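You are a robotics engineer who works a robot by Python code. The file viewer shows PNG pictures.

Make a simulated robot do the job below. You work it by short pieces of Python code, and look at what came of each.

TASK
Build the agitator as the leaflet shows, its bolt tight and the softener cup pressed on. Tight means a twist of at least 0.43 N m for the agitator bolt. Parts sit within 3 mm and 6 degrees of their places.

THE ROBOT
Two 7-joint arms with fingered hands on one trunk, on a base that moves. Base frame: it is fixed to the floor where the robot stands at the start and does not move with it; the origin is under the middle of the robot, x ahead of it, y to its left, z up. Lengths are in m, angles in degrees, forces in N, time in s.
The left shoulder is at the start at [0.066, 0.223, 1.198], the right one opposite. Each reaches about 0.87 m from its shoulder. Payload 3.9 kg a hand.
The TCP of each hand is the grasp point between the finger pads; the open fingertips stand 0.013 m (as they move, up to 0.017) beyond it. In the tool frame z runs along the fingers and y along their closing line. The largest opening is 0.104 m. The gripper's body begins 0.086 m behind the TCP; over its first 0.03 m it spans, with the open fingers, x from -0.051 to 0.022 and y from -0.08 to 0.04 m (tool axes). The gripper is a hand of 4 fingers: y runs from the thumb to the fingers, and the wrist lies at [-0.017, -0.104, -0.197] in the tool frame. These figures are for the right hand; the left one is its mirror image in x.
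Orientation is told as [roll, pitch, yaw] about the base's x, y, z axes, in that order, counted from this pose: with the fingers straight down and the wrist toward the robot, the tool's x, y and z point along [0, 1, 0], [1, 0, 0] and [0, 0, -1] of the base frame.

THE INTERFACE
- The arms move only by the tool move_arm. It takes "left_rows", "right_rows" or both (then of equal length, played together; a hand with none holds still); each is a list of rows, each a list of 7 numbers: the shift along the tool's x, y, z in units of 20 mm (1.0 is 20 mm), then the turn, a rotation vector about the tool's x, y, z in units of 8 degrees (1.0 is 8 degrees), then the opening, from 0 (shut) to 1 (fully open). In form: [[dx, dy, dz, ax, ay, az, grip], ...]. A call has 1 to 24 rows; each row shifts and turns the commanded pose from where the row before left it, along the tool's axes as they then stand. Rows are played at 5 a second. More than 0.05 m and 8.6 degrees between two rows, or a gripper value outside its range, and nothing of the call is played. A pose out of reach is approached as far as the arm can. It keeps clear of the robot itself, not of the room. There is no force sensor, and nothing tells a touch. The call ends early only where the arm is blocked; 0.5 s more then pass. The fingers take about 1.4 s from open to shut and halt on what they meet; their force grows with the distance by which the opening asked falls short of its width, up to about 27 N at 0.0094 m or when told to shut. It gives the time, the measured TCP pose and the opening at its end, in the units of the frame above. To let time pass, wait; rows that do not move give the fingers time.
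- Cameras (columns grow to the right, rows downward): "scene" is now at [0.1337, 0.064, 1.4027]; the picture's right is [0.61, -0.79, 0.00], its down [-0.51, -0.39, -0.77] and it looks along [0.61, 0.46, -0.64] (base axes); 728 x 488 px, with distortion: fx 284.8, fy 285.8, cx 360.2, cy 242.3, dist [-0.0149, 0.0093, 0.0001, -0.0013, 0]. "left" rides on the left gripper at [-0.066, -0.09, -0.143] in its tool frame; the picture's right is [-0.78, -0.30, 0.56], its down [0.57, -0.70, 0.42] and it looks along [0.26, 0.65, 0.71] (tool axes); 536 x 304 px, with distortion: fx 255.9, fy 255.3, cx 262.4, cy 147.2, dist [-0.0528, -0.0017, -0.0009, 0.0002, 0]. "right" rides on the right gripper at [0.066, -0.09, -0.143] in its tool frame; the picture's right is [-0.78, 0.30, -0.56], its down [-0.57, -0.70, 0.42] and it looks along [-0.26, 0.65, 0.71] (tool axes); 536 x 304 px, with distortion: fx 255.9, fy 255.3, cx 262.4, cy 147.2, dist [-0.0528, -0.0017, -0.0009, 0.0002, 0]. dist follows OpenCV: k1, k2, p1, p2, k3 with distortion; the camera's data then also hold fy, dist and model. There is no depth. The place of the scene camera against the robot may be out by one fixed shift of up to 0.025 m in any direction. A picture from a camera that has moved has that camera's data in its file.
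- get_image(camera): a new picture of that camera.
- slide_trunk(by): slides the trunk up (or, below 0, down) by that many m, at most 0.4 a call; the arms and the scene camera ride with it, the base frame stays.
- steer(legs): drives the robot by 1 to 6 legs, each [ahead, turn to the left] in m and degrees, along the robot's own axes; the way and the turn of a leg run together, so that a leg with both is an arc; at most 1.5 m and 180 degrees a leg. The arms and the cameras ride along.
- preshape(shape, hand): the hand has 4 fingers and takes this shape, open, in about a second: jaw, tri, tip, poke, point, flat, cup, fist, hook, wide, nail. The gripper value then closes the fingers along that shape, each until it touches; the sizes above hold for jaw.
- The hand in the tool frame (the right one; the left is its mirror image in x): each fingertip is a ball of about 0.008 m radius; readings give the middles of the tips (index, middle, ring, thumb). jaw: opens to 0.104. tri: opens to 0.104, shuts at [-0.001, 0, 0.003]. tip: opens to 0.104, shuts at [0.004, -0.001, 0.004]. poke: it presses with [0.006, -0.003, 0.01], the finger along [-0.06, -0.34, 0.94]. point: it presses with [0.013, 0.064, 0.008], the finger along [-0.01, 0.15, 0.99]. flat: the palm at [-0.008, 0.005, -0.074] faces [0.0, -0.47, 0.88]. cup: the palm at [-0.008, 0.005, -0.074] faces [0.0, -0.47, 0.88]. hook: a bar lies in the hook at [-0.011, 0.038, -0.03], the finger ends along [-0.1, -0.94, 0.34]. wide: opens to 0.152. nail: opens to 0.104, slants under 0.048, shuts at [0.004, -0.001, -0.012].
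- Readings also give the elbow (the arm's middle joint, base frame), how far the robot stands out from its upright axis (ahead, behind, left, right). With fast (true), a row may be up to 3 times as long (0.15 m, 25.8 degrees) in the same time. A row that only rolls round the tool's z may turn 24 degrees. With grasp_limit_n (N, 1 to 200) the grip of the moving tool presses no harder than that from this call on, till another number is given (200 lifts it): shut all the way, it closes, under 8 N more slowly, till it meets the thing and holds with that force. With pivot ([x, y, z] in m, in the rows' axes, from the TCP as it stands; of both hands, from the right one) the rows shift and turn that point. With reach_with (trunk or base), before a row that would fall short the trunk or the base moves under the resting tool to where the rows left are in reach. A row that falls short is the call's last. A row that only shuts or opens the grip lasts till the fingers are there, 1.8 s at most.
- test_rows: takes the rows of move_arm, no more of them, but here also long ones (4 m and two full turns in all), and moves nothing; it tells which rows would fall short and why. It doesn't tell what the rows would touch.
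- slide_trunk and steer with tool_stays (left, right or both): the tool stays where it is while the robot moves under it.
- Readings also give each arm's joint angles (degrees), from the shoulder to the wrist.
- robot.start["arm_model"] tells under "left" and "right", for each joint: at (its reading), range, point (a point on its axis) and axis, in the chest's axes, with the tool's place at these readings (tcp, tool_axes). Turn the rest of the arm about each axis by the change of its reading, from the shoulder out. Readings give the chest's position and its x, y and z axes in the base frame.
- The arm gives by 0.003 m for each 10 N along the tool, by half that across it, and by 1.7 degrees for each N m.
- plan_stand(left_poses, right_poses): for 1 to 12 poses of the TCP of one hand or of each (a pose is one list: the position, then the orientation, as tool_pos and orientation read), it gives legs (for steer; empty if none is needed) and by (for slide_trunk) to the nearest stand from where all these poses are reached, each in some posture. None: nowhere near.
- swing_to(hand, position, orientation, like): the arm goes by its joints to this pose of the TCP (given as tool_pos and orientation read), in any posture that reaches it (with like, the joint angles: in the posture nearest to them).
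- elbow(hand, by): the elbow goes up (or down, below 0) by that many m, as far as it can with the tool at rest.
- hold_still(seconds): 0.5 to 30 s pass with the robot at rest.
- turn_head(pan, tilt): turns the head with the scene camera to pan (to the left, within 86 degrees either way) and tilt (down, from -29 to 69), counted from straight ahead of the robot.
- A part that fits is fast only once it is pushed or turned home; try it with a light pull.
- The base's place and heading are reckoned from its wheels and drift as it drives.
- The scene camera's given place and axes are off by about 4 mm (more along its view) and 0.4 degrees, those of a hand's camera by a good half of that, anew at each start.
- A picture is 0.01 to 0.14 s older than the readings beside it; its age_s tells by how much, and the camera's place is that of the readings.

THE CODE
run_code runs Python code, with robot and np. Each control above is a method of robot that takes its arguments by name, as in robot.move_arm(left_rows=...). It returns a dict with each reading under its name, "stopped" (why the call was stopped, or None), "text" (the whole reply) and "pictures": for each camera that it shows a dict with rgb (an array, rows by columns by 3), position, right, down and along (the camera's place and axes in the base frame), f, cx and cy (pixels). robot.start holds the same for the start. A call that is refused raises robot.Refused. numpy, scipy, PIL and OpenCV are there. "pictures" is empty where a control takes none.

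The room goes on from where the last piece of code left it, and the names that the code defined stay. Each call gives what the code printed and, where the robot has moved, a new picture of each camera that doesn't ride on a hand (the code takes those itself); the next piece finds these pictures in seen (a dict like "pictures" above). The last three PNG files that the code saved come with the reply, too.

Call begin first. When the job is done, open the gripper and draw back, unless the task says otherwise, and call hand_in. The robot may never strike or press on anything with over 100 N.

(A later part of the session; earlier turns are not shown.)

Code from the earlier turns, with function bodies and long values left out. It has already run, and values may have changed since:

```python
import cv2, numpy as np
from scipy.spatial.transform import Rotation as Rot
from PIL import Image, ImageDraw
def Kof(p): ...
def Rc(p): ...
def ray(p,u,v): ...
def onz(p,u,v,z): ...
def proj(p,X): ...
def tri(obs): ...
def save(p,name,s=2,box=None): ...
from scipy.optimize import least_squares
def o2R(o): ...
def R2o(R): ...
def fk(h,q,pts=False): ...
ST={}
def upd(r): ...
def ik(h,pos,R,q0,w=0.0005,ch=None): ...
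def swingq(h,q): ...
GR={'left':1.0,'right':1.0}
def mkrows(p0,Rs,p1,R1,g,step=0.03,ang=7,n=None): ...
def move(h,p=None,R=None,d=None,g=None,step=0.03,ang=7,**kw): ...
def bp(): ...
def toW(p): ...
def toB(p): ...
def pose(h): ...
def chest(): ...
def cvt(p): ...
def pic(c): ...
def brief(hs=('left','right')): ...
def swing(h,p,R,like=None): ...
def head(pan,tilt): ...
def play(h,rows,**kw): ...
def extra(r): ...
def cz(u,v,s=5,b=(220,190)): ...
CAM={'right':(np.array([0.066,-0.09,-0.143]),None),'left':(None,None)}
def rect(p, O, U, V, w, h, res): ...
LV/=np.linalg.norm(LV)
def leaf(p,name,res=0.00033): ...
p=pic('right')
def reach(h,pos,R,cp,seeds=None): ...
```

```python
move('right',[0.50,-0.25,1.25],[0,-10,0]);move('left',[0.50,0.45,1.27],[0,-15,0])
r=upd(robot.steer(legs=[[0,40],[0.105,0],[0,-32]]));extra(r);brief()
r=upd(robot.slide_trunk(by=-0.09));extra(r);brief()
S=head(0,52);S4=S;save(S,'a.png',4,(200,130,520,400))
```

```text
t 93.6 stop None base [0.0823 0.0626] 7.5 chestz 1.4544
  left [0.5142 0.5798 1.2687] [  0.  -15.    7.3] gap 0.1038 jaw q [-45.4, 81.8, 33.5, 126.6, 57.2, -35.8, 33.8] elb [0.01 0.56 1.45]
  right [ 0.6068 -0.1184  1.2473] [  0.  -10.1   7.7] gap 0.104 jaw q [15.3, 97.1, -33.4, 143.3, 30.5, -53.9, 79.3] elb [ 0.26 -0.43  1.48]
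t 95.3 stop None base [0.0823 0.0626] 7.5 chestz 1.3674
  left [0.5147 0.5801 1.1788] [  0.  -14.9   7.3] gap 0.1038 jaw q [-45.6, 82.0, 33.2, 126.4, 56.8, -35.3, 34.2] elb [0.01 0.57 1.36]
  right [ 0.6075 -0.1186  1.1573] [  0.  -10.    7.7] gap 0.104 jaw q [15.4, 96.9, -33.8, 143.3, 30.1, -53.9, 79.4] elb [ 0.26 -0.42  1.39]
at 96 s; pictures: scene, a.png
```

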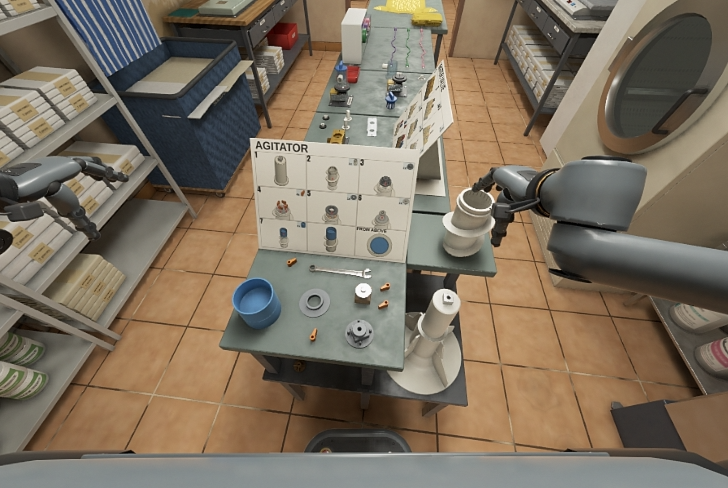

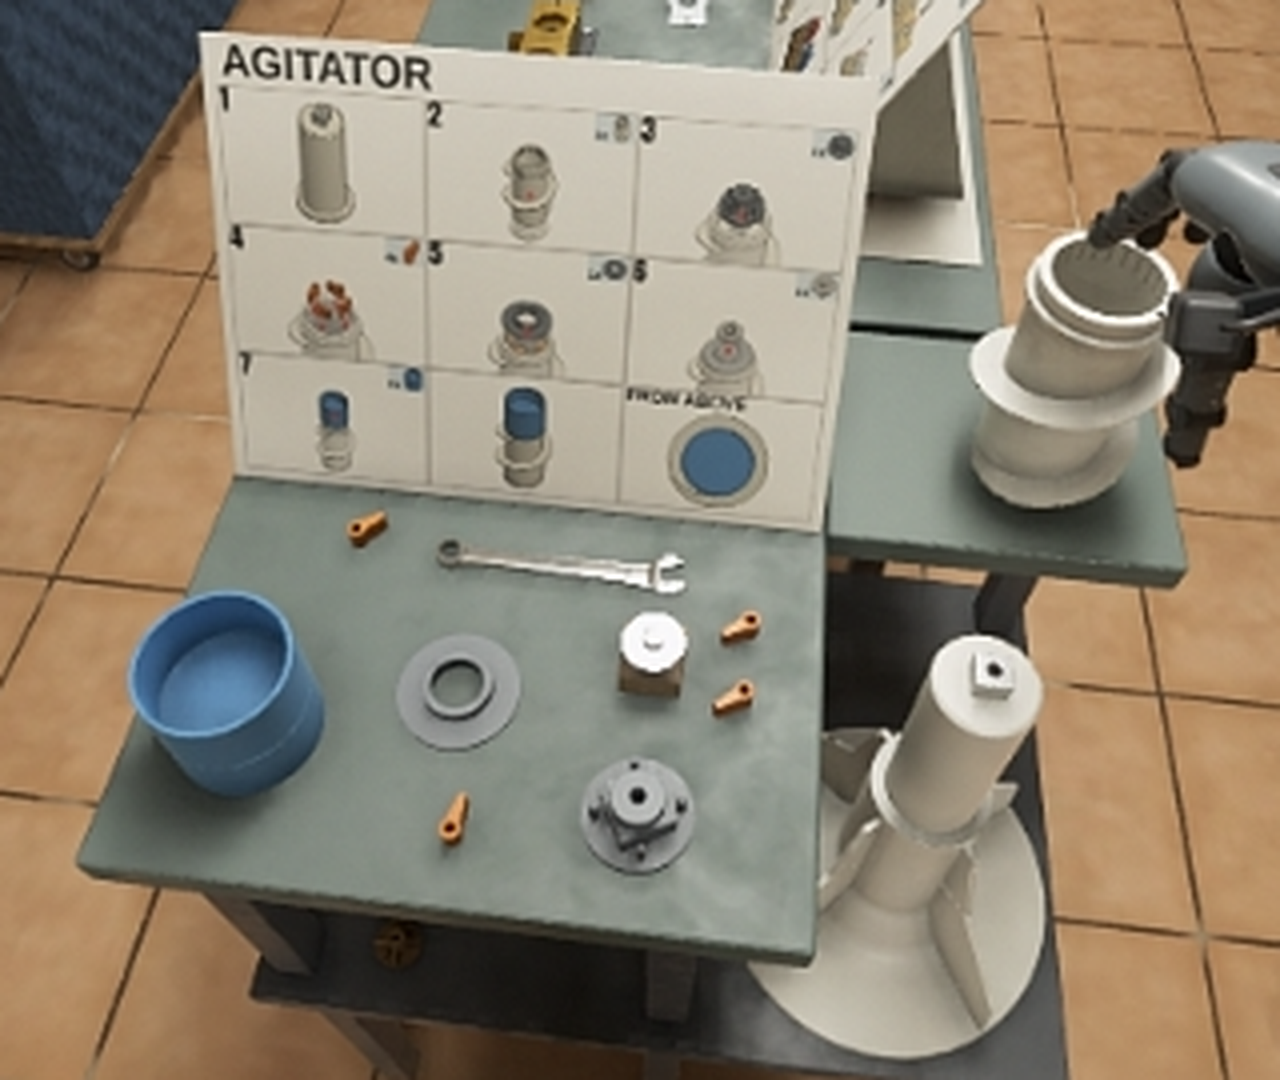

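```python
VIEWS=[]
def shot(h,tag=''):
    p=pic(h);p['tool']=pose(h);p['hand']=h;p['tag']=tag;p['q']=ST[h+'_joint angles'];VIEWS.append(p);return p
def top(p,c,z,w,res=None,n=700):
    # plan view: x up, y left
    res=res or w/n
    return rect(p,[c[0]+w/2,c[1]+w/2,z],[0,-1,0],[-1,0,0],w+res/2,w+res/2,res)
def look(p,X,w,n=700):
    # virtual view centred on X, upright
    X=np.array(X,float);d=X-p['position'];d/=np.linalg.norm(d)
    U=np.cross(d,[0,0,1.]);U/=np.linalg.norm(U);V=np.cross(d,U)
    return rect(p,X-U*w/2-V*w/2,U,V,w+w/n/2,w+w/n/2,w/n)
def sv(name,*ims): Image.fromarray(np.hstack(ims)).save(name)
move('right',[0.58,-0.17,1.10],[0,0,0])
move('right',[0.575,-0.165,0.97],[0,0,0]);brief(['right'])
p=shot('right','post');save(p,'a.png',2)
move('right',[0.56,-0.165,1.03]);move('right',[0.50,0.04,1.03]);move('right',[0.50,0.04,0.93]);brief(['right'])
p2=shot('right','cam');save(p2,'b.png',2)
sv('c.png',look(p,[0.561,-0.082,0.94],0.09),look(p2,[0.466,0.119,0.90],0.09))
```

```text
t 99.6 stop None base [0.0823 0.0626] 7.5 chestz 1.3674
  right [ 0.5734 -0.1621  0.9667] [-0.2  0.1 -0.2] gap 0.104 jaw q [4.5, 77.5, -47.6, 126.5, 10.7, -53.0, 81.1] elb [ 0.25 -0.42  1.28]
t 104.1 stop None base [0.0823 0.0626] 7.5 chestz 1.3646
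  right [0.5008 0.0414 0.9331] [0. 0. 0.] gap 0.104 jaw q [19.6, 44.5, -72.9, 121.9, -6.8, -82.1, 90.5] elb [ 0.31 -0.31  1.16]
at 104 s; pictures: scene, a.png, b.png, c.png
```

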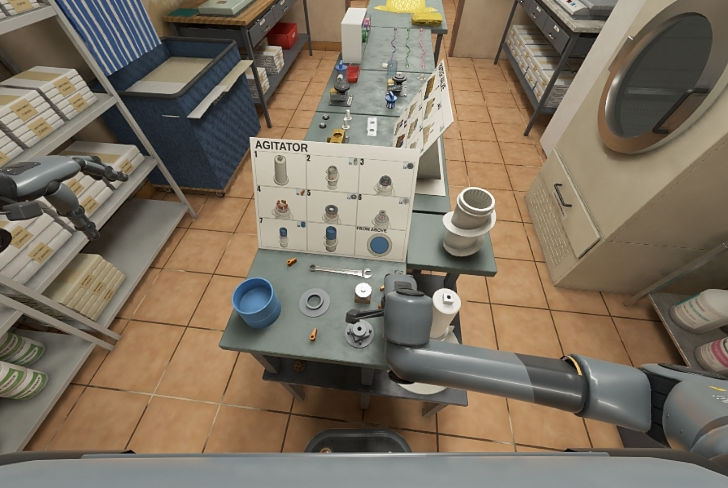

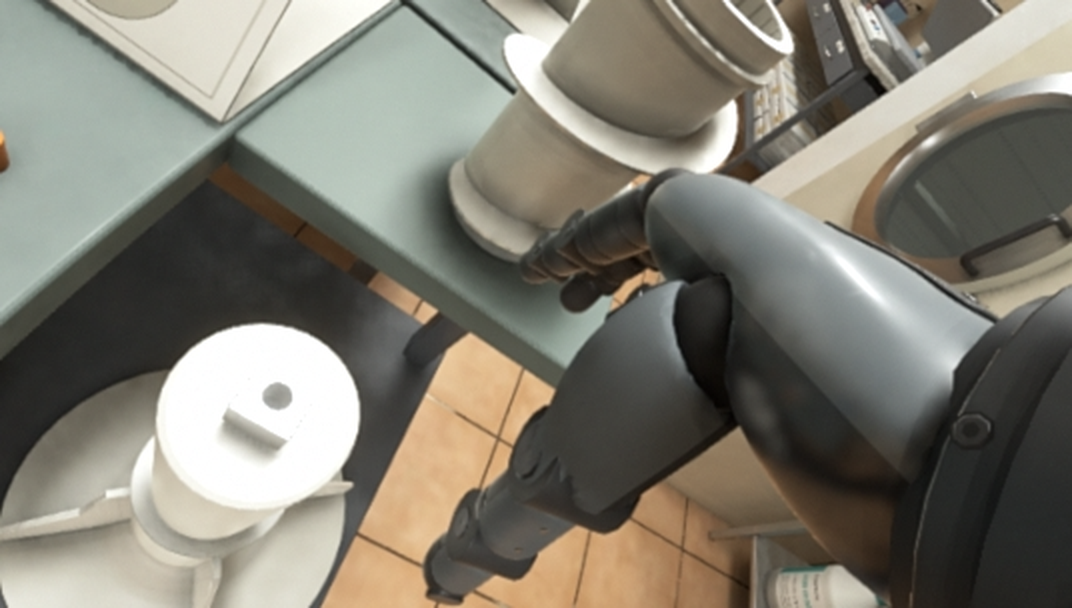

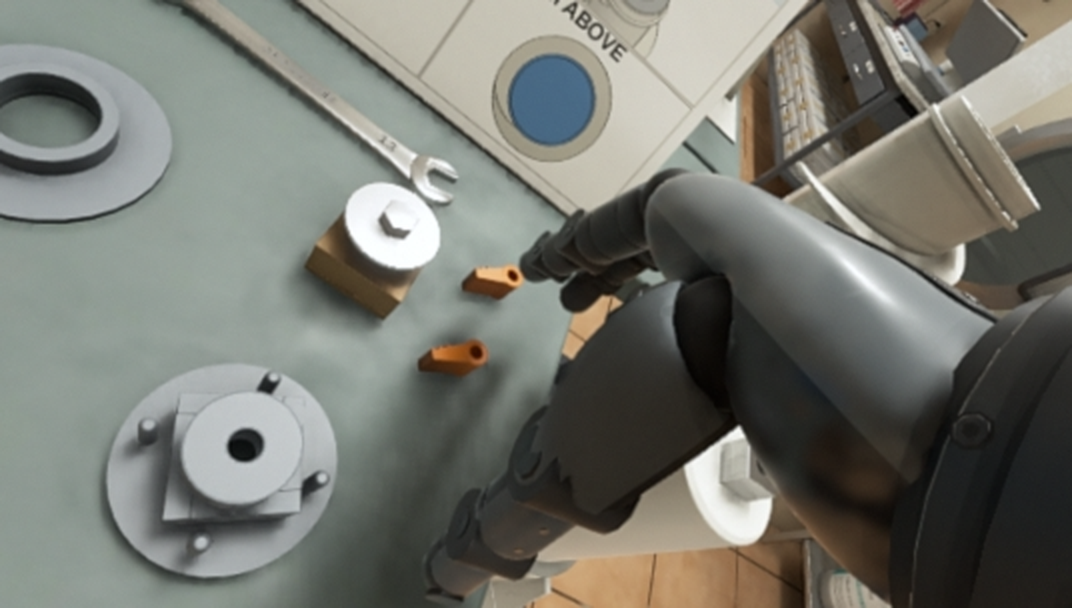

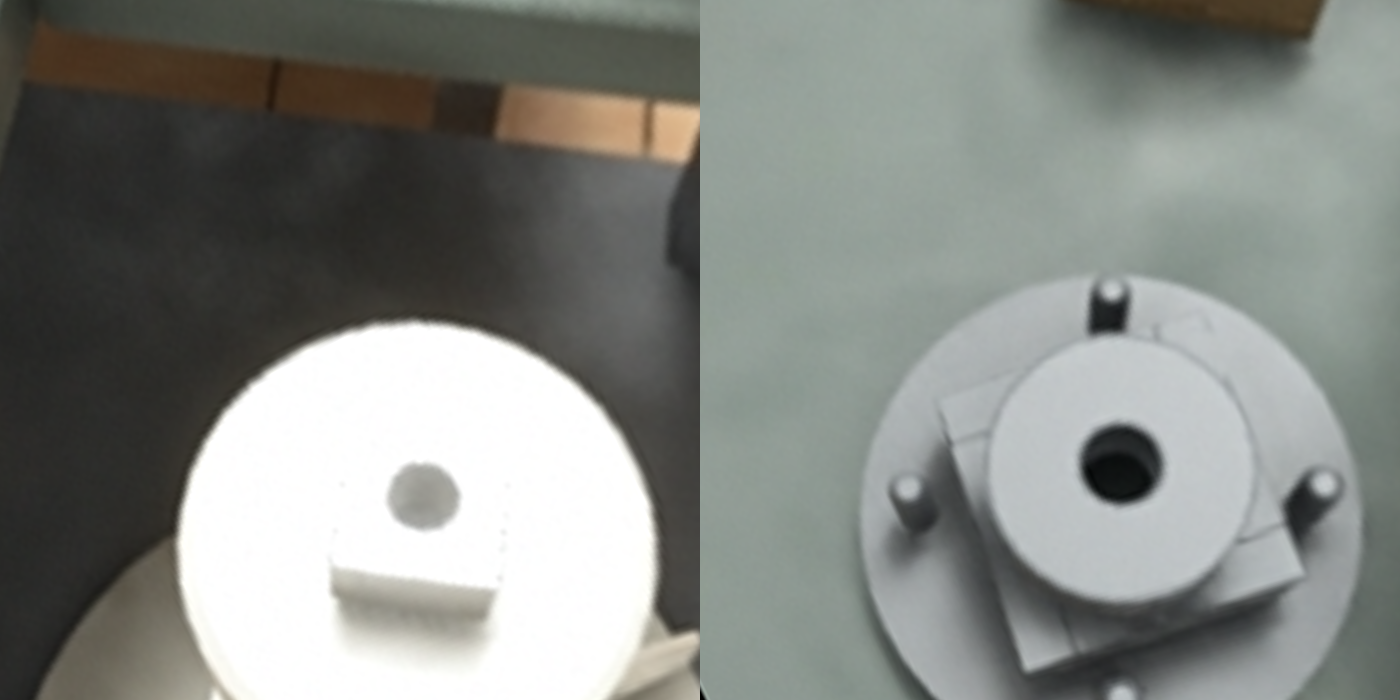

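```python
def rd(h):
    P,R=pose(h);c,C=chest();T,Rt=fk(h,ST[h+'_joint angles'])
    return P,R2o(R).round(2),c+C@T
move('right',[0.55,0.08,0.98],[0,0,0])
def show():
    a=rd('right');p=shot('right','rep');b=rd('right');print(*a,'| after pic',b[0],'cam-tool',p['position']-b[0],ST['time_s'])
show()
upd(robot.hold_still(seconds=1));show()
upd(robot.hold_still(seconds=1));show()
for k in range(3):
    play('right',[[0,0,0,0,0,0,1]]);show()
for k in range(3):
    play('right',[[0.5,0,0,0,0,0,1]]);show()
    play('right',[[-0.5,0,0,0,0,0,1]]);show()
```

```text
[0.5495 0.0789 0.9794] [-0.1  0.1  0. ] [0.5489 0.0793 0.9791] | after pic [0.5495 0.0789 0.9794] cam-tool [-0.0888  0.0677  0.1429] 105.2
[0.5493 0.0786 0.9796] [0. 0. 0.] [0.5483 0.0787 0.9793] | after pic [0.5493 0.0786 0.9796] cam-tool [-0.089   0.0675  0.1428] 106.2
[0.5493 0.0786 0.9797] [0. 0. 0.] [0.5482 0.0786 0.9793] | after pic [0.5493 0.0786 0.9797] cam-tool [-0.0891  0.0676  0.1428] 107.2
[0.5493 0.0787 0.9797] [0. 0. 0.] [0.5487 0.0782 0.9788] | after pic [0.5493 0.0787 0.9797] cam-tool [-0.0891  0.0674  0.1427] 107.4
[0.5493 0.0787 0.9797] [0. 0. 0.] [0.5483 0.0787 0.9793] | after pic [0.5493 0.0787 0.9797] cam-tool [-0.0892  0.0675  0.1428] 107.7
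[0.5493 0.0787 0.9797] [0. 0. 0.] [0.5487 0.0782 0.9788] | after pic [0.5493 0.0787 0.9797] cam-tool [-0.0892  0.0675  0.1428] 108.0
[0.5486 0.0909 0.9796] [-0.1  0.   0. ] [0.5488 0.0892 0.9794] | after pic [0.5486 0.0909 0.9796] cam-tool [-0.0895  0.0648  0.1432] 108.8
[0.5495 0.0793 0.9804] [0.1 0.  0. ] [0.5487 0.0786 0.9807] | after pic [0.5495 0.0793 0.9804] cam-tool [-0.0896  0.0662  0.1425] 109.4
[0.5499 0.0894 0.9798] [-0.1  0.  -0.1] [0.5489 0.0896 0.9789] | after pic [0.5499 0.0894 0.9798] cam-tool [-0.0904  0.0667  0.1428] 110.0
[0.5492 0.079  0.9783] [-0.1  0.   0. ] [0.5476 0.0784 0.9806] | after pic [0.5492 0.079  0.9783] cam-tool [-0.0899  0.066   0.1433] 110.6
[0.5486 0.0906 0.9793] [-0.2  0.  -0.1] [0.5485 0.0894 0.9802] | after pic [0.5486 0.0906 0.9793] cam-tool [-0.0899  0.0656  0.1428] 111.2
[0.5477 0.079  0.9803] [0.  0.  0.1] [0.5484 0.0781 0.979 ] | after pic [0.5477 0.079  0.9803] cam-tool [-0.0882  0.0657  0.1425] 111.8
at 112 s; pictures: scene
```

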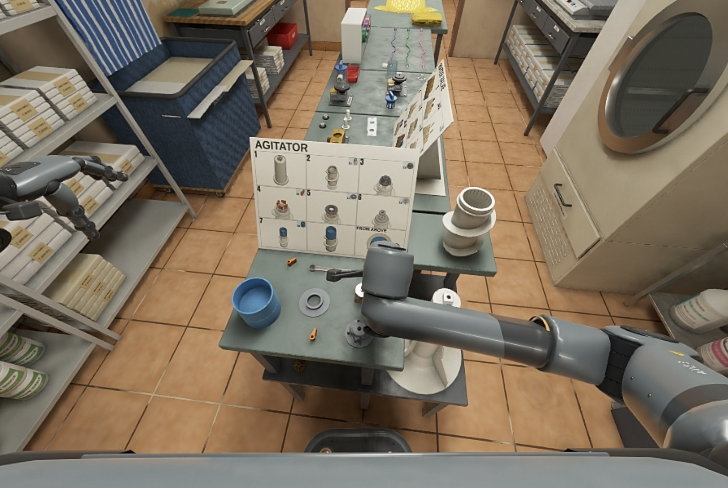

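```python
reps=[v for v in VIEWS if v['tag']=='rep']
def gray(a): return cv2.cvtColor(a,cv2.COLOR_RGB2GRAY).astype('f4')
def shift(a,b):
    w=np.eye(2,3,dtype='f4')
    try:
        (sx,sy),_=cv2.phaseCorrelate(gray(a),gray(b));w[:,2]=sx,sy
        _,w=cv2.findTransformECC(gray(a),gray(b),w,cv2.MOTION_TRANSLATION,(3,100,1e-5))
    except Exception as e: print(e)
    return w[:,2]
ref=top(reps[0],[0.575,0.15],0.89,0.14,n=280)
for v in reps:
    print(v['position'],v['tool'][0], shift(ref,top(v,[0.575,0.15],0.89,0.14,n=280))*0.5)
sv('a.png',ref)
```

```text
[0.4607 0.1466 1.1223] [0.5495 0.0789 0.9794] [-0. -0.]
[0.4603 0.1461 1.1224] [0.5493 0.0786 0.9796] [-0.0068  0.0111]
[0.4602 0.1462 1.1225] [0.5493 0.0786 0.9797] [-0.0408  0.0762]
[0.4603 0.1461 1.1224] [0.5493 0.0787 0.9797] [0.023  0.0132]
[0.4602 0.1462 1.1225] [0.5493 0.0787 0.9797] [0.0067 0.0473]
[0.4602 0.1462 1.1225] [0.5493 0.0787 0.9797] [0.0058 0.0369]
[0.4591 0.1557 1.1228] [0.5486 0.0909 0.9796] [0.9824 1.2953]
[0.4598 0.1455 1.1229] [0.5495 0.0793 0.9804] [0.5208 0.6972]
[0.4595 0.1561 1.1226] [0.5499 0.0894 0.9798] [-0.0884  0.802 ]
[0.4593 0.145  1.1216] [0.5492 0.079  0.9783] [0.3612 1.4213]
[0.4588 0.1562 1.1221] [0.5486 0.0906 0.9793] [0.6368 1.3544]
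[0.4594 0.1447 1.1228] [0.5477 0.079  0.9803] [ 0.9078 -0.3328]
at 112 s; pictures: a.png
```

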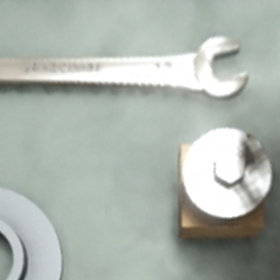

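```python
CMD={'right':[np.array([0.5490,0.0789,0.9796]),o2R([0,0,0])],'left':list(pose('left'))}
def sync(h): CMD[h]=list(pose(h))
def play(h,rows,free=True,**kw):
    r=None
    for i in range(0,len(rows),24):
        rr=rows[i:i+24]
        r=upd(robot.move_arm(**{h+'_rows':rr},**kw));extra(r)
        P,R=CMD[h]
        for w in rr:
            P=P+R@(np.array(w[:3])*0.02);R=R@Rot.from_rotvec(np.radians(np.array(w[3:6])*8)).as_matrix()
        CMD[h]=[P,R];GR[h]=rr[-1][6]
        if r['stopped'] or 'out of reach' in r['text']:
            print('STOPPED/SHORT',r['stopped']);sync(h);r['bad']=True;break
    return r
def err(h):
    P,R=pose(h);return ((P-CMD[h][0])*1000).round(1),np.degrees(Rot.from_matrix(R@CMD[h][1].T).as_rotvec()).round(2)
def move(h,p=None,R=None,d=None,g=None,step=0.03,ang=7,**kw):
    p0,Rs=CMD[h]
    p1=p0.copy() if p is None else np.array(p,float)
    if d is not None: p1=p1+np.array(d,float)
    if R is None: R1=Rs
    else:
        R1=np.array(R,float)
        if R1.ndim==1: R1=o2R(R1)
    if g is not None: GR[h]=g
    return play(h,mkrows(p0,Rs,p1,R1,GR[h],step,ang),**kw)
def shot(h,tag='',wait=0.5):
    if wait: upd(robot.hold_still(seconds=wait))
    p=pic(h);p['tool']=pose(h);p['hand']=h;p['tag']=tag;p['q']=ST[h+'_joint angles'];p['cmd']=[CMD[h][0].copy(),CMD[h][1].copy()];p['chest']=chest();VIEWS.append(p);return p
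poses=[([0.55,0.08,0.98],[0,0,0]),([0.62,0.08,1.02],[0,-20,0]),([0.60,0.18,1.02],[0,-10,30]),([0.56,0.20,1.02],[0,-10,55]),([0.58,0.16,0.98],[-20,-10,20]),([0.58,0.16,0.98],[20,-10,10]),
([0.60,0.12,0.98],[0,0,-30]),([0.60,0.10,0.98],[0,-10,-55]),([0.58,0.10,1.0],[-20,-20,-30]),([0.56,0.05,1.0],[0,12,0]),([0.56,0.02,1.05],[20,-15,-15]),([0.55,0.0,1.05],[0,-10,20])]
for P,o in poses:
    r=move('right',P,o);p=shot('right','cal');print(P,o,*err('right'))
cal=[v for v in VIEWS if v['tag']=='cal']
Image.fromarray(np.vstack([np.hstack([v['rgb'] for v in cal[i:i+3]]) for i in range(0,12,3)])).save('a.png')
```

```text
[0.55, 0.08, 0.98] [0, 0, 0] [-0.8  0.1  0.3] [0.  0.  0.1]
[0.62, 0.08, 1.02] [0, -20, 0] [-1.9 -0.4  1.9] [-0.   0.   0.2]
[0.6, 0.18, 1.02] [0, -10, 30] [-1.4  0.9  2.3] [ 0.03 -0.44  0.06]
[0.56, 0.2, 1.02] [0, -10, 55] [-0.5  0.4  1.9] [ 0.27 -0.31  0.08]
[0.58, 0.16, 0.98] [-20, -10, 20] [-1.1  1.4  1.4] [ 0.16 -0.15  0.22]
[0.58, 0.16, 0.98] [20, -10, 10] [-0.9  1.5  1.7] [-0.01 -0.51  0.08]
[0.6, 0.12, 0.98] [0, 0, -30] [-1.4  0.6  0.4] [-0.1  -0.17  0.4 ]
[0.6, 0.1, 0.98] [0, -10, -55] [-1.  -0.3  0.4] [ 0.17 -0.24  0.25]
[0.58, 0.1, 1.0] [-20, -20, -30] [-1.7  0.5  0.8] [-0.07 -0.31  0.23]
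[0.56, 0.05, 1.0] [0, 12, 0] [-0.2  0.  -0.4] [-0.29 -0.2   0.36]
[0.56, 0.02, 1.05] [20, -15, -15] [-2.1 -0.9  0.1] [ 0.11 -0.34  0.25]
[0.55, 0.0, 1.05] [0, -10, 20] [-0.3 -1.2  1.1] [0.18 0.07 0.53]
at 137 s; pictures: scene, a.png
```

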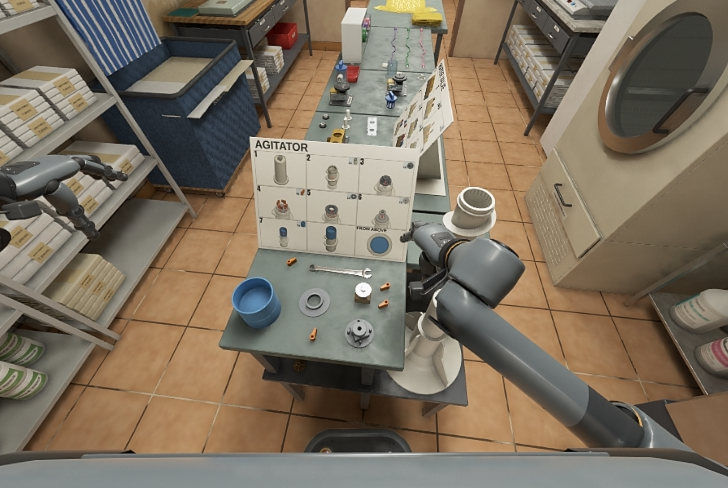

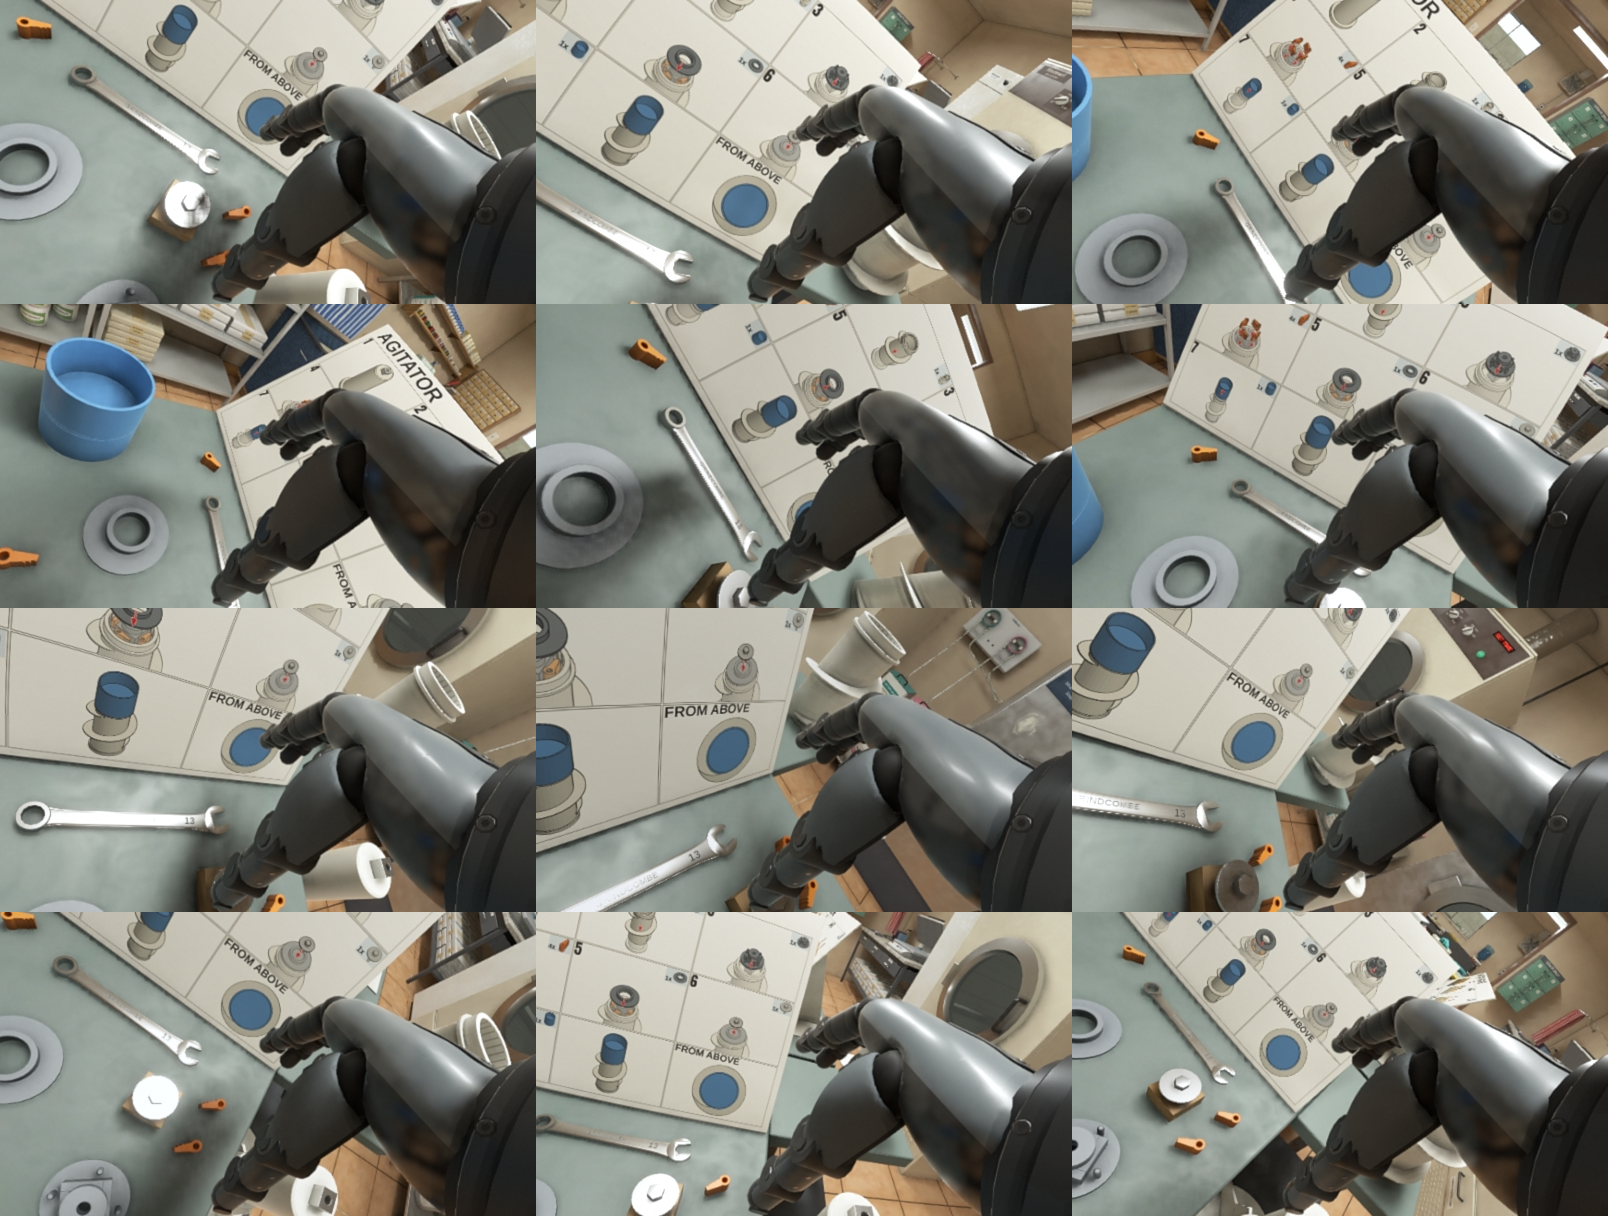

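```python
LO=np.array([0.8265,0.45,1.152]);LU=np.array([0,-1.,0]);RES=0.0005
hm=np.full((304,536),255,'u1')
cv2.fillPoly(hm,[np.array([[250,125],[290,95],[335,75],[380,88],[536,140],[536,304],[200,304],[205,270],[230,235],[275,165],[265,155]])],0)
def leaffeat(v):
    im=rect(v,LO,LU,LV,0.44,0.31,RES);vv=dict(v);vv['rgb']=(hm if v['hand']=='right' else hm[:,::-1].copy()) if v['hand']!='scene' else np.full(v['rgb'].shape[:2],255,'u1')
    m=rect(vv,LO,LU,LV,0.44,0.31,RES);m=cv2.erode((m>250).astype('u1')*255,np.ones((25,25),'u1'));m[:30]=0;m[-14:]=0;m[:,:14]=0;m[:,-25:]=0
    k,d=cv2.SIFT_create(contrastThreshold=0.02).detectAndCompute(cv2.cvtColor(im,cv2.COLOR_RGB2GRAY),m)
    return np.array([x.pt for x in k]),d
def tracks(vs):
    F=[leaffeat(v) for v in vs];par={}
    def find(a):
        while par.setdefault(a,a)!=a:a=par[a]
        return a
    for i in range(len(vs)):
        for j in range(i):
            if F[i][1] is None or F[j][1] is None: continue
            ms=cv2.BFMatcher(crossCheck=True).match(F[i][1],F[j][1])
            ms=[m for m in ms if np.linalg.norm(F[i][0][m.queryIdx]-F[j][0][m.trainIdx])<30 and m.distance<250]
            if len(ms)<8: continue
            A=np.array([F[i][0][m.queryIdx] for m in ms]);B=np.array([F[j][0][m.trainIdx] for m in ms])
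            H,inl=cv2.findHomography(A,B,cv2.RANSAC,1.0)
            if H is None: continue
            for m,o in zip(ms,inl[:,0]):
                if o: par[find((i,m.queryIdx))]=find((j,m.trainIdx))
    T={}
    for a in list(par): T.setdefault(find(a),[]).append(a)
    out=[]
    for t in T.values():
        if len(t)>=3 and len({a[0] for a in t})==len(t):
            Xs=[LO+LU*(F[i][0][k][0]+.5)*RES+LV*(F[i][0][k][1]+.5)*RES for i,k in t]
            out.append((np.mean(Xs,0),[(i,proj(vs[i],X)) for (i,k),X in zip(t,Xs)]))
    return out
def ba(vs,TR,groups):
    from scipy.sparse import lil_matrix
    ng=max(groups)+1;nv=len(vs);npt=len(TR)
    vi=np.array([i for t in TR for i,_ in t[1]]);pi=np.array([k for k,t in enumerate(TR) for _ in t[1]])
    nn=np.array([cv2.undistortPoints(np.array([[uv]],float),Kof(vs[i]),np.array(vs[i]['dist'],float))[0,0] for t in TR for i,uv in t[1]])
    C0=np.array([v['position'] for v in vs]);Rs=np.array([Rot.from_matrix(Rc(v)).as_matrix() for v in vs]);X0=np.array([t[0] for t in TR]);g=np.array(groups)
    def f(x):
        he=x[:6*ng].reshape(ng,6);dv=x[6*ng:6*ng+6*nv].reshape(nv,6);X=X0+x[6*ng+6*nv:].reshape(-1,3)*1e-3
        d=he[g]+dv
        C=C0+np.einsum('nij,nj->ni',Rs,d[:,:3]*1e-3);R=Rs@Rot.from_rotvec(np.radians(d[:,3:])).as_matrix()
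        Xc=np.einsum('ni,nij->nj',X[pi]-C[vi],R[vi])
        return np.r_[((Xc[:,:2]/Xc[:,2:]-nn)*256/0.35).ravel(),(dv/[.55,.55,.55,.08,.08,.08]).ravel(),(he/[2.5,2.5,2.5,.3,.3,.3]).ravel()]
    n=6*ng+6*nv+3*npt;J=lil_matrix((2*len(vi)+6*nv+6*ng,n),dtype=int)
    for k,(i,j) in enumerate(zip(vi,pi)):
        J[2*k:2*k+2,6*g[i]:6*g[i]+6]=1;J[2*k:2*k+2,6*ng+6*i:6*ng+6*i+6]=1;J[2*k:2*k+2,6*ng+6*nv+3*j:6*ng+6*nv+3*j+3]=1
    for k in range(6*nv):J[2*len(vi)+k,6*ng+k]=1
    for k in range(6*ng):J[2*len(vi)+6*nv+k,k]=1
    s=least_squares(f,np.zeros(n),jac_sparsity=J,loss='soft_l1',f_scale=2,x_scale='jac',max_nfev=150,tr_options={'atol':1e-10,'btol':1e-10})
    print('rms px',np.sqrt(np.mean(s.fun[:2*len(vi)]**2))*0.35,'npt',npt,'obs',np.bincount(vi))
    Jd=s.jac.toarray();cov=np.linalg.inv(Jd.T@Jd+1e-9*np.eye(n));print('sd',np.sqrt(np.diag(cov))[:6*ng])
    return s.x[:6*ng].reshape(ng,6),s.x[6*ng:6*ng+6*nv].reshape(nv,6),X0+s.x[6*ng+6*nv:].reshape(-1,3)*1e-3
TR=tracks(cal);he,dv,XP=ba(cal,TR,[0]*len(cal));print(he);print(dv.round(2))
```

```text
rms px 0.15146205605021226 npt 362 obs [150 240  54   2  85 128 148 101 138 148 228 144]
sd [0.6486 0.624  0.7509 0.0885 0.0903 0.102 ]
[[ 0.4578  2.1347 -2.2768  0.0153  0.0066 -0.0243]]
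[[ 0.12  0.27 -0.36 -0.02 -0.03  0.04]
 [-0.34  0.48  0.35  0.01  0.01 -0.02]
 [-0.85  0.13  0.16 -0.02 -0.08 -0.03]
 [ 0.5   0.15  0.11 -0.03  0.07  0.02]
 [ 0.18 -0.64 -0.21  0.06 -0.01  0.05]
 [ 0.22  0.35 -0.06  0.01 -0.06  0.06]
 [-0.34 -0.97 -0.19 -0.    0.04  0.01]
 [ 0.44 -0.35  0.4   0.03  0.05  0.02]
 [ 0.47  0.13 -0.32 -0.03 -0.02  0.02]
 [-0.11  0.12  0.05 -0.01  0.01 -0.04]
 [-0.36 -0.11  0.07  0.01 -0.01 -0.07]
 [-0.01  0.26 -0.1  -0.01  0.01 -0.05]]
at 137 s; pictures: none, as the robot has not moved
```

```python
move('right',[0.56,-0.05,1.13],[0,-10,0]);move('right',[0.58,-0.42,1.10],[0,-10,0])
sync('left')
move('left',[0.58,0.45,1.12],[0,-10,0])
poses=[([0.58,0.38,1.03],[0,0,0]),([0.63,0.36,1.03],[0,-20,0]),([0.61,0.28,1.02],[0,-10,-30]),([0.61,0.20,1.02],[0,-10,-50]),([0.60,0.28,1.0],[20,-10,-20]),([0.60,0.28,1.02],[-20,-10,-10]),
([0.61,0.32,1.02],[0,0,30]),([0.62,0.34,1.02],[0,-10,55]),([0.60,0.34,1.03],[20,-20,30]),([0.60,0.38,1.03],[0,10,0]),([0.58,0.42,1.06],[-20,-15,15]),([0.60,0.40,1.06],[0,-10,-20])]
for P,o in poses:
    r=move('left',P,o);p=shot('left','calL');print(P,o,*err('left'))
calL=[v for v in VIEWS if v['tag']=='calL']
move('left',[0.56,0.55,1.12],[0,-10,0])
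SS=[]
for pt in [(0,52),(15,35),(-20,40)]:
    p=head(*pt);upd(robot.hold_still(seconds=0.5));p=pic('scene');p['hand']='scene';SS.append(p)
allv=cal+calL
TR=tracks(allv);he,dv,XP=ba(allv,TR,[0]*len(cal)+[1]*len(calL));print(he);print(dv.round(2))
```

```text
[0.58, 0.38, 1.03] [0, 0, 0] [-0.6  0.2 -0.8] [-0.1  0.2 -0.3]
[0.63, 0.36, 1.03] [0, -20, 0] [-0.3 -0.   0.5] [ 0.28  0.2  -0.1 ]
[0.61, 0.28, 1.02] [0, -10, -30] [-1.8  2.3 -0.6] [0.15 0.26 0.1 ]
[0.61, 0.2, 1.02] [0, -10, -50] [-2.3  0.3  0.3] [ 0.22  0.05 -0.28]
[0.6, 0.28, 1.0] [20, -10, -20] [ 0.1 -0.2  3. ] [-0.22 -0.03 -0.13]
[0.6, 0.28, 1.02] [-20, -10, -10] [0.  1.4 0.3] [0.  0.  0.1]
[0.61, 0.32, 1.02] [0, 0, 30] [-0.4  0.3  1.2] [ 0.04  0.14 -0.1 ]
[0.62, 0.34, 1.02] [0, -10, 55] [-0.   1.1  0.7] [ 0.08 -0.06 -0.1 ]
[0.6, 0.34, 1.03] [20, -20, 30] [0.5 2.  1. ] [ 0.08  0.05 -0.17]
[0.6, 0.38, 1.03] [0, 10, 0] [0.  0.3 0.3] [-0.   0.2  0.1]
[0.58, 0.42, 1.06] [-20, -15, 15] [-1.5  0.9  1.2] [-0.12  0.07 -0.03]
[0.6, 0.4, 1.06] [0, -10, -20] [0.4 0.8 1.2] [-0.09  0.03 -0.32]
rms px 0.1829288824839158 npt 579 obs [151 248 122  60  90 180 150 108 141 147 251 155  68 160  62   0  83 119  95  72  79  57 112 126]
sd [0.4879 0.468  0.4837 0.0648 0.0672 0.0715 0.5106 0.4737 0.4824 0.0701 0.0675 0.0722]
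[[ 0.7964  2.02   -3.3051  0.0259 -0.002  -0.0418]
 [-0.519  -0.6367  2.8625 -0.1251 -0.0413  0.0746]]
[[ 0.08  0.48 -0.5  -0.03 -0.03  0.02]
 [-0.22  0.3   0.43 -0.01  0.01 -0.01]
 [-1.2  -0.07  0.18 -0.01 -0.06  0.03]
 [ 0.52 -0.1   0.4  -0.03  0.06 -0.01]
 [-0.01 -0.67 -0.35  0.06 -0.02  0.12]
 [-0.17  0.17 -0.09  0.   -0.06  0.08]
 [-0.29 -0.83 -0.28  0.01  0.02 -0.02]
 [ 0.52 -0.3   0.56  0.05  0.06 -0.01]
 [ 0.61  0.26 -0.19 -0.02 -0.    0.01]
 [-0.1   0.39 -0.06 -0.03  0.02 -0.06]
 [ 0.   -0.07  0.06  0.04 -0.03 -0.08]
 [ 0.06  0.34 -0.25 -0.03  0.03 -0.06]
 [-0.84 -0.22 -0.22  0.01 -0.04 -0.04]
 [ 0.32 -0.34  0.13  0.05  0.07  0.01]
 [-0.01 -0.24  0.38  0.01  0.   -0.01]
 [ 0.    0.    0.    0.    0.    0.  ]
 [-0.42  0.17  0.56  0.   -0.05  0.01]
 [-0.35  0.17 -1.04 -0.   -0.05  0.06]
 [-1.01 -0.09  0.24  0.01 -0.03 -0.1 ]
 [ 0.63  0.14  0.39  0.03  0.03  0.  ]
 [ 0.33 -0.05 -0.67 -0.03  0.03  0.08]
 [ 0.07 -0.37 -0.13  0.02 -0.01 -0.02]
 [ 0.68  0.62 -0.17 -0.04  0.04 -0.01]
 [ 0.3   0.22  0.4  -0.05  0.01  0.02]]
at 175 s; pictures: scene
```

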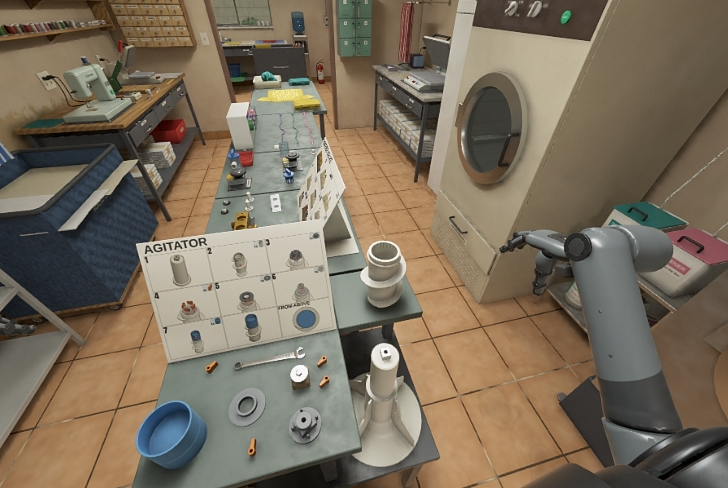

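```python
HE={'right':he[0].copy(),'left':he[1].copy()}
def corr(p,d):
    R=Rot.from_matrix(Rc(p)).as_matrix();p['position']=p['position']+R@d[:3]*1e-3;R=R@Rot.from_rotvec(np.radians(d[3:])).as_matrix()
    p['right'],p['down'],p['along']=R.T.copy();return p
for v in VIEWS:
    if not v.get('corr'): corr(v,HE[v['hand']]);v['corr']=True
for v,d in zip(allv,dv): corr(v,d)
def pic(c):
    r=robot.get_image(camera=c)
    if 'time_s' in r: upd(r)
    p=cvt(r['pictures'][c]);p['hand']=c
    if c in HE: corr(p,HE[c]);p['corr']=True
    return p
# nominal camera in tool frame
for h,vs in(('right',cal),('left',calL)):
    ps=[v['tool'][1].T@(v['position']-v['tool'][0]) for v in vs];Rs=Rot.from_matrix([v['tool'][1].T@Rc(v) for v in vs])
    CAM[h]=(np.mean(ps,0),Rs.mean().as_matrix());print(h,CAM[h][0],np.std(ps,0),np.degrees((Rs*Rs.mean().inv()).as_rotvec()).std(0))
PV=[]
for P,o in [([0.58,-0.20,1.0],[0,0,0]),([0.62,-0.17,0.99],[0,0,-35]),([0.55,-0.18,0.98],[0,0,40]),([0.53,-0.17,0.98],[0,-10,0])]:
    move('right',P,o);PV.append(shot('right','post'))
move('right',[0.58,-0.2,1.13],[0,0,0])
AV=[]
for P,o in [([0.68,-0.22,1.13],[0,0,0]),([0.78,-0.22,1.13],[0,0,0]),([0.76,-0.23,1.12],[0,0,35]),([0.76,-0.22,1.12],[0,0,-30])]:
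    move('right',P,o);AV.append(shot('right','auger'))
Image.fromarray(np.vstack([np.hstack([look(v,[0.558,-0.084,0.935],0.1,400) for v in PV]),np.hstack([look(v,[0.765,-0.13,1.05],0.16,400) for v in AV])])).save('a.png')
```

```text
right [ 0.065  -0.0925 -0.1447] [0.0008 0.0008 0.0006] [0.0793 0.0803 0.069 ]
left [-0.0646 -0.0881 -0.1413] [0.0007 0.0006 0.0008] [0.0783 0.0505 0.0863]
at 196 s; pictures: scene, a.png
```

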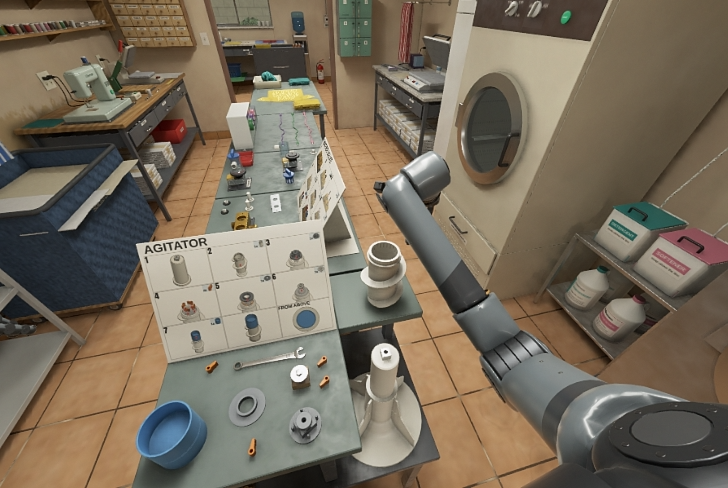

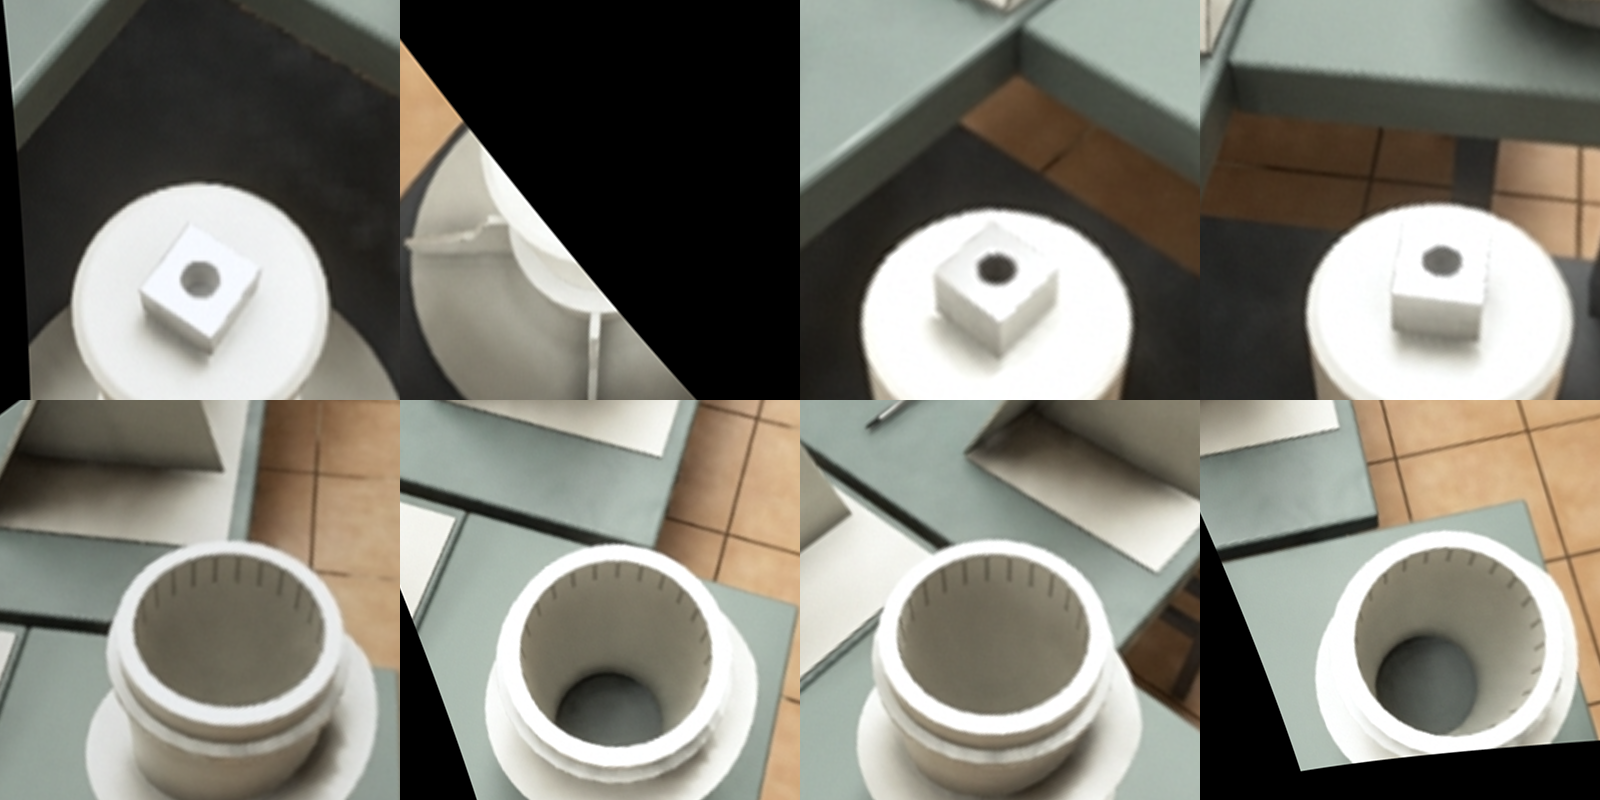

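```python
from scipy.ndimage import map_coordinates, gaussian_filter
def lookfr(p,X):
    X=np.array(X,float);d=X-p['position'];d/=np.linalg.norm(d)
    U=np.cross(d,[0,0,1.]);U/=np.linalg.norm(U);V=np.cross(d,U);return X,U,V,d
def lk(p,X,w,n,u,v):
    X,U,V,d=lookfr(p,X);uv=proj(p,X+U*((u+.5)/n-.5)*w+V*((v+.5)/n-.5)*w);return (p,uv[0],uv[1])
def lookpx(p,X,w,n,P):
    X,U,V,d=lookfr(p,X);P=np.atleast_2d(P);r=P-p['position'];Y=p['position']+r*(((X-p['position'])@d)/(r@d))[:,None]-X
    return np.c_[(Y@U/w+.5)*n-.5,(Y@V/w+.5)*n-.5]
def circ(c,r,n=72,a0=0,a1=360):
    t=np.radians(np.linspace(a0,a1,n));return np.array(c)+r*np.c_[np.cos(t),np.sin(t),0*t]
def lookov(p,X,w,n,curves=(),dots=True):
    im=look(p,X,w,n).copy()[:n,:n].copy()
    for k,c in enumerate(curves):
        col=[(255,0,0),(0,200,0),(0,80,255),(255,0,255),(255,200,0)][k%5]
        for u,v in lookpx(p,X,w,n,c):
            if abs(u)<5000 and abs(v)<5000: cv2.circle(im,(int(round(u*4)),int(round(v*4))),4,col,-1,cv2.LINE_AA,2)
    return im
def chan(p,mode):
    a=p['rgb'].astype('f4')
    if mode=='g': return a.mean(2)
    if mode=='o': return a[...,0]-a[...,2]
    if mode=='b': return a[...,2]-a[...,0]
def edgepts(p,P,Pn,sign,rng,mode='g',mask=True,minstr=4):
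    # P points on the curve, Pn points slightly outward; sign +1: brighter outward
    uv=proj(p,P);nr=proj(p,Pn)-uv;tg=np.gradient(uv,axis=0);n=np.c_[tg[:,1],-tg[:,0]];n/=np.linalg.norm(n,axis=1)[:,None]+1e-9;n*=np.sign((n*nr).sum(1))[:,None]
    s=np.arange(-rng-.5,rng+.51,0.1);G=gaussian_filter(chan(p,mode),0.5)
    xs=uv[:,None,:]+s[None,:,None]*n[:,None,:];val=map_coordinates(G,[xs[...,1],xs[...,0]],order=3,mode='nearest')
    g=(val[:,10:]-val[:,:-10]);g=np.abs(g) if sign==0 else g*sign
    k=g.argmax(1);st=g.max(1);off=s[5:-5][k];e=uv+off[:,None]*n
    H,W=G.shape;ok=(st>minstr)&(k>0)&(k<g.shape[1]-1)&(e[:,0]>2)&(e[:,0]<W-3)&(e[:,1]>2)&(e[:,1]<H-3)
    return e,n,ok,st
def fitcirc(vs,c,r,sign=0,fix=(),rngs=(4,2.5,1.5),mode='g',arc=None,verbose=True,minstr=4):
    x=np.r_[c,r].astype(float);free=[i for i in range(4) if 'xyzr'[i] not in fix]
    for rng in rngs:
        D=[]
        for j,p in enumerate(vs):
            if arc is None: a0,a1=0,355
            else:
                b=np.degrees(np.arctan2(*(x[:2]-p['position'][:2])[::-1]));a0,a1=b+arc[0],b+arc[1]
            e,n,ok,st=edgepts(p,circ(x[:3],x[3],72,a0,a1),circ(x[:3],x[3]+1e-3,72,a0,a1),sign,rng,mode,minstr=minstr);D.append((p,a0,a1,e,n,ok))
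        def f(y):
            z=x.copy();z[free]=y/1e3
            return np.concatenate([((proj(p,circ(z[:3],z[3],72,a0,a1))-e)*n).sum(1)[ok] for p,a0,a1,e,n,ok in D])
        s=least_squares(f,x[free]*1e3,loss='cauchy',f_scale=0.4);x[free]=s.x/1e3
    if verbose: print('circ',x.round(4),'med res px',np.median(np.abs(s.fun)).round(2),'n',len(s.fun))
    return x
Xp=[0.558,-0.084,0.935];Xa=[0.765,-0.13,1.05]
print(tri([lk(PV[0],Xp,.1,400,200,280),lk(PV[2],Xp,.1,400,197,269),lk(PV[3],Xp,.1,400,241,261)]))
print(tri([lk(AV[0],Xa,.16,400,230,235),lk(AV[1],Xa,.16,400,216,252),lk(AV[2],Xa,.16,400,192,237),lk(AV[3],Xa,.16,400,250,242)]))
```

```text
(array([ 0.542 , -0.0965,  0.9333]), [0.0008, 0.0008, 0.0])
(array([ 0.7432, -0.1442,  1.0604]), [0.0012, 0.001, 0.0014, 0.0008])
at 196 s; pictures: none, as the robot has not moved
```

```python
PV3=[PV[0],PV[2],PV[3]]+[v for v in VIEWS if v['tag']=='post'][:1]
ph=fitcirc(PV3,[0.542,-0.0965,0.9333],0.0045,+1,rngs=(2.5,1.5,1))
pt=fitcirc(PV3,[0.542,-0.0965,0.921],0.034,-1,arc=(-80,80))
ai=fitcirc(AV,[0.7432,-0.1442,1.0604],0.036,+1)
ao=fitcirc(AV,ai[:3],0.042,-1,arc=(-60,60),fix='z')
ab=fitcirc([AV[1],AV[3]],[ai[0],ai[1],0.88],0.036,+1,arc=(-60,60),fix='xy')
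Xp=ph[:3]-[0,0,.01];Xa=ai[:3]-[0,0,.02]
Image.fromarray(np.vstack([np.hstack([lookov(v,Xp,0.1,400,[circ(ph[:3],ph[3],16),circ(pt[:3],pt[3],36)]) for v in PV3]),np.hstack([lookov(v,Xa,0.16,400,[circ(ai[:3],ai[3],36),circ(ao[:3],ao[3],36),circ(ab[:3],ab[3],36)]) for v in AV])])).save('a.png')
```

```text
circ [ 0.5429 -0.0966  0.9324  0.0046] med res px 0.16 n 189
circ [ 0.5426 -0.0959  0.9146  0.0329] med res px 0.28 n 263
circ [ 0.7433 -0.1439  1.0658  0.0348] med res px 0.31 n 248
circ [ 0.7432 -0.1434  1.0658  0.0416] med res px 0.35 n 241
circ [ 0.7433 -0.1439  0.8743  0.0368] med res px 0.44 n 130
at 196 s; pictures: a.png
```

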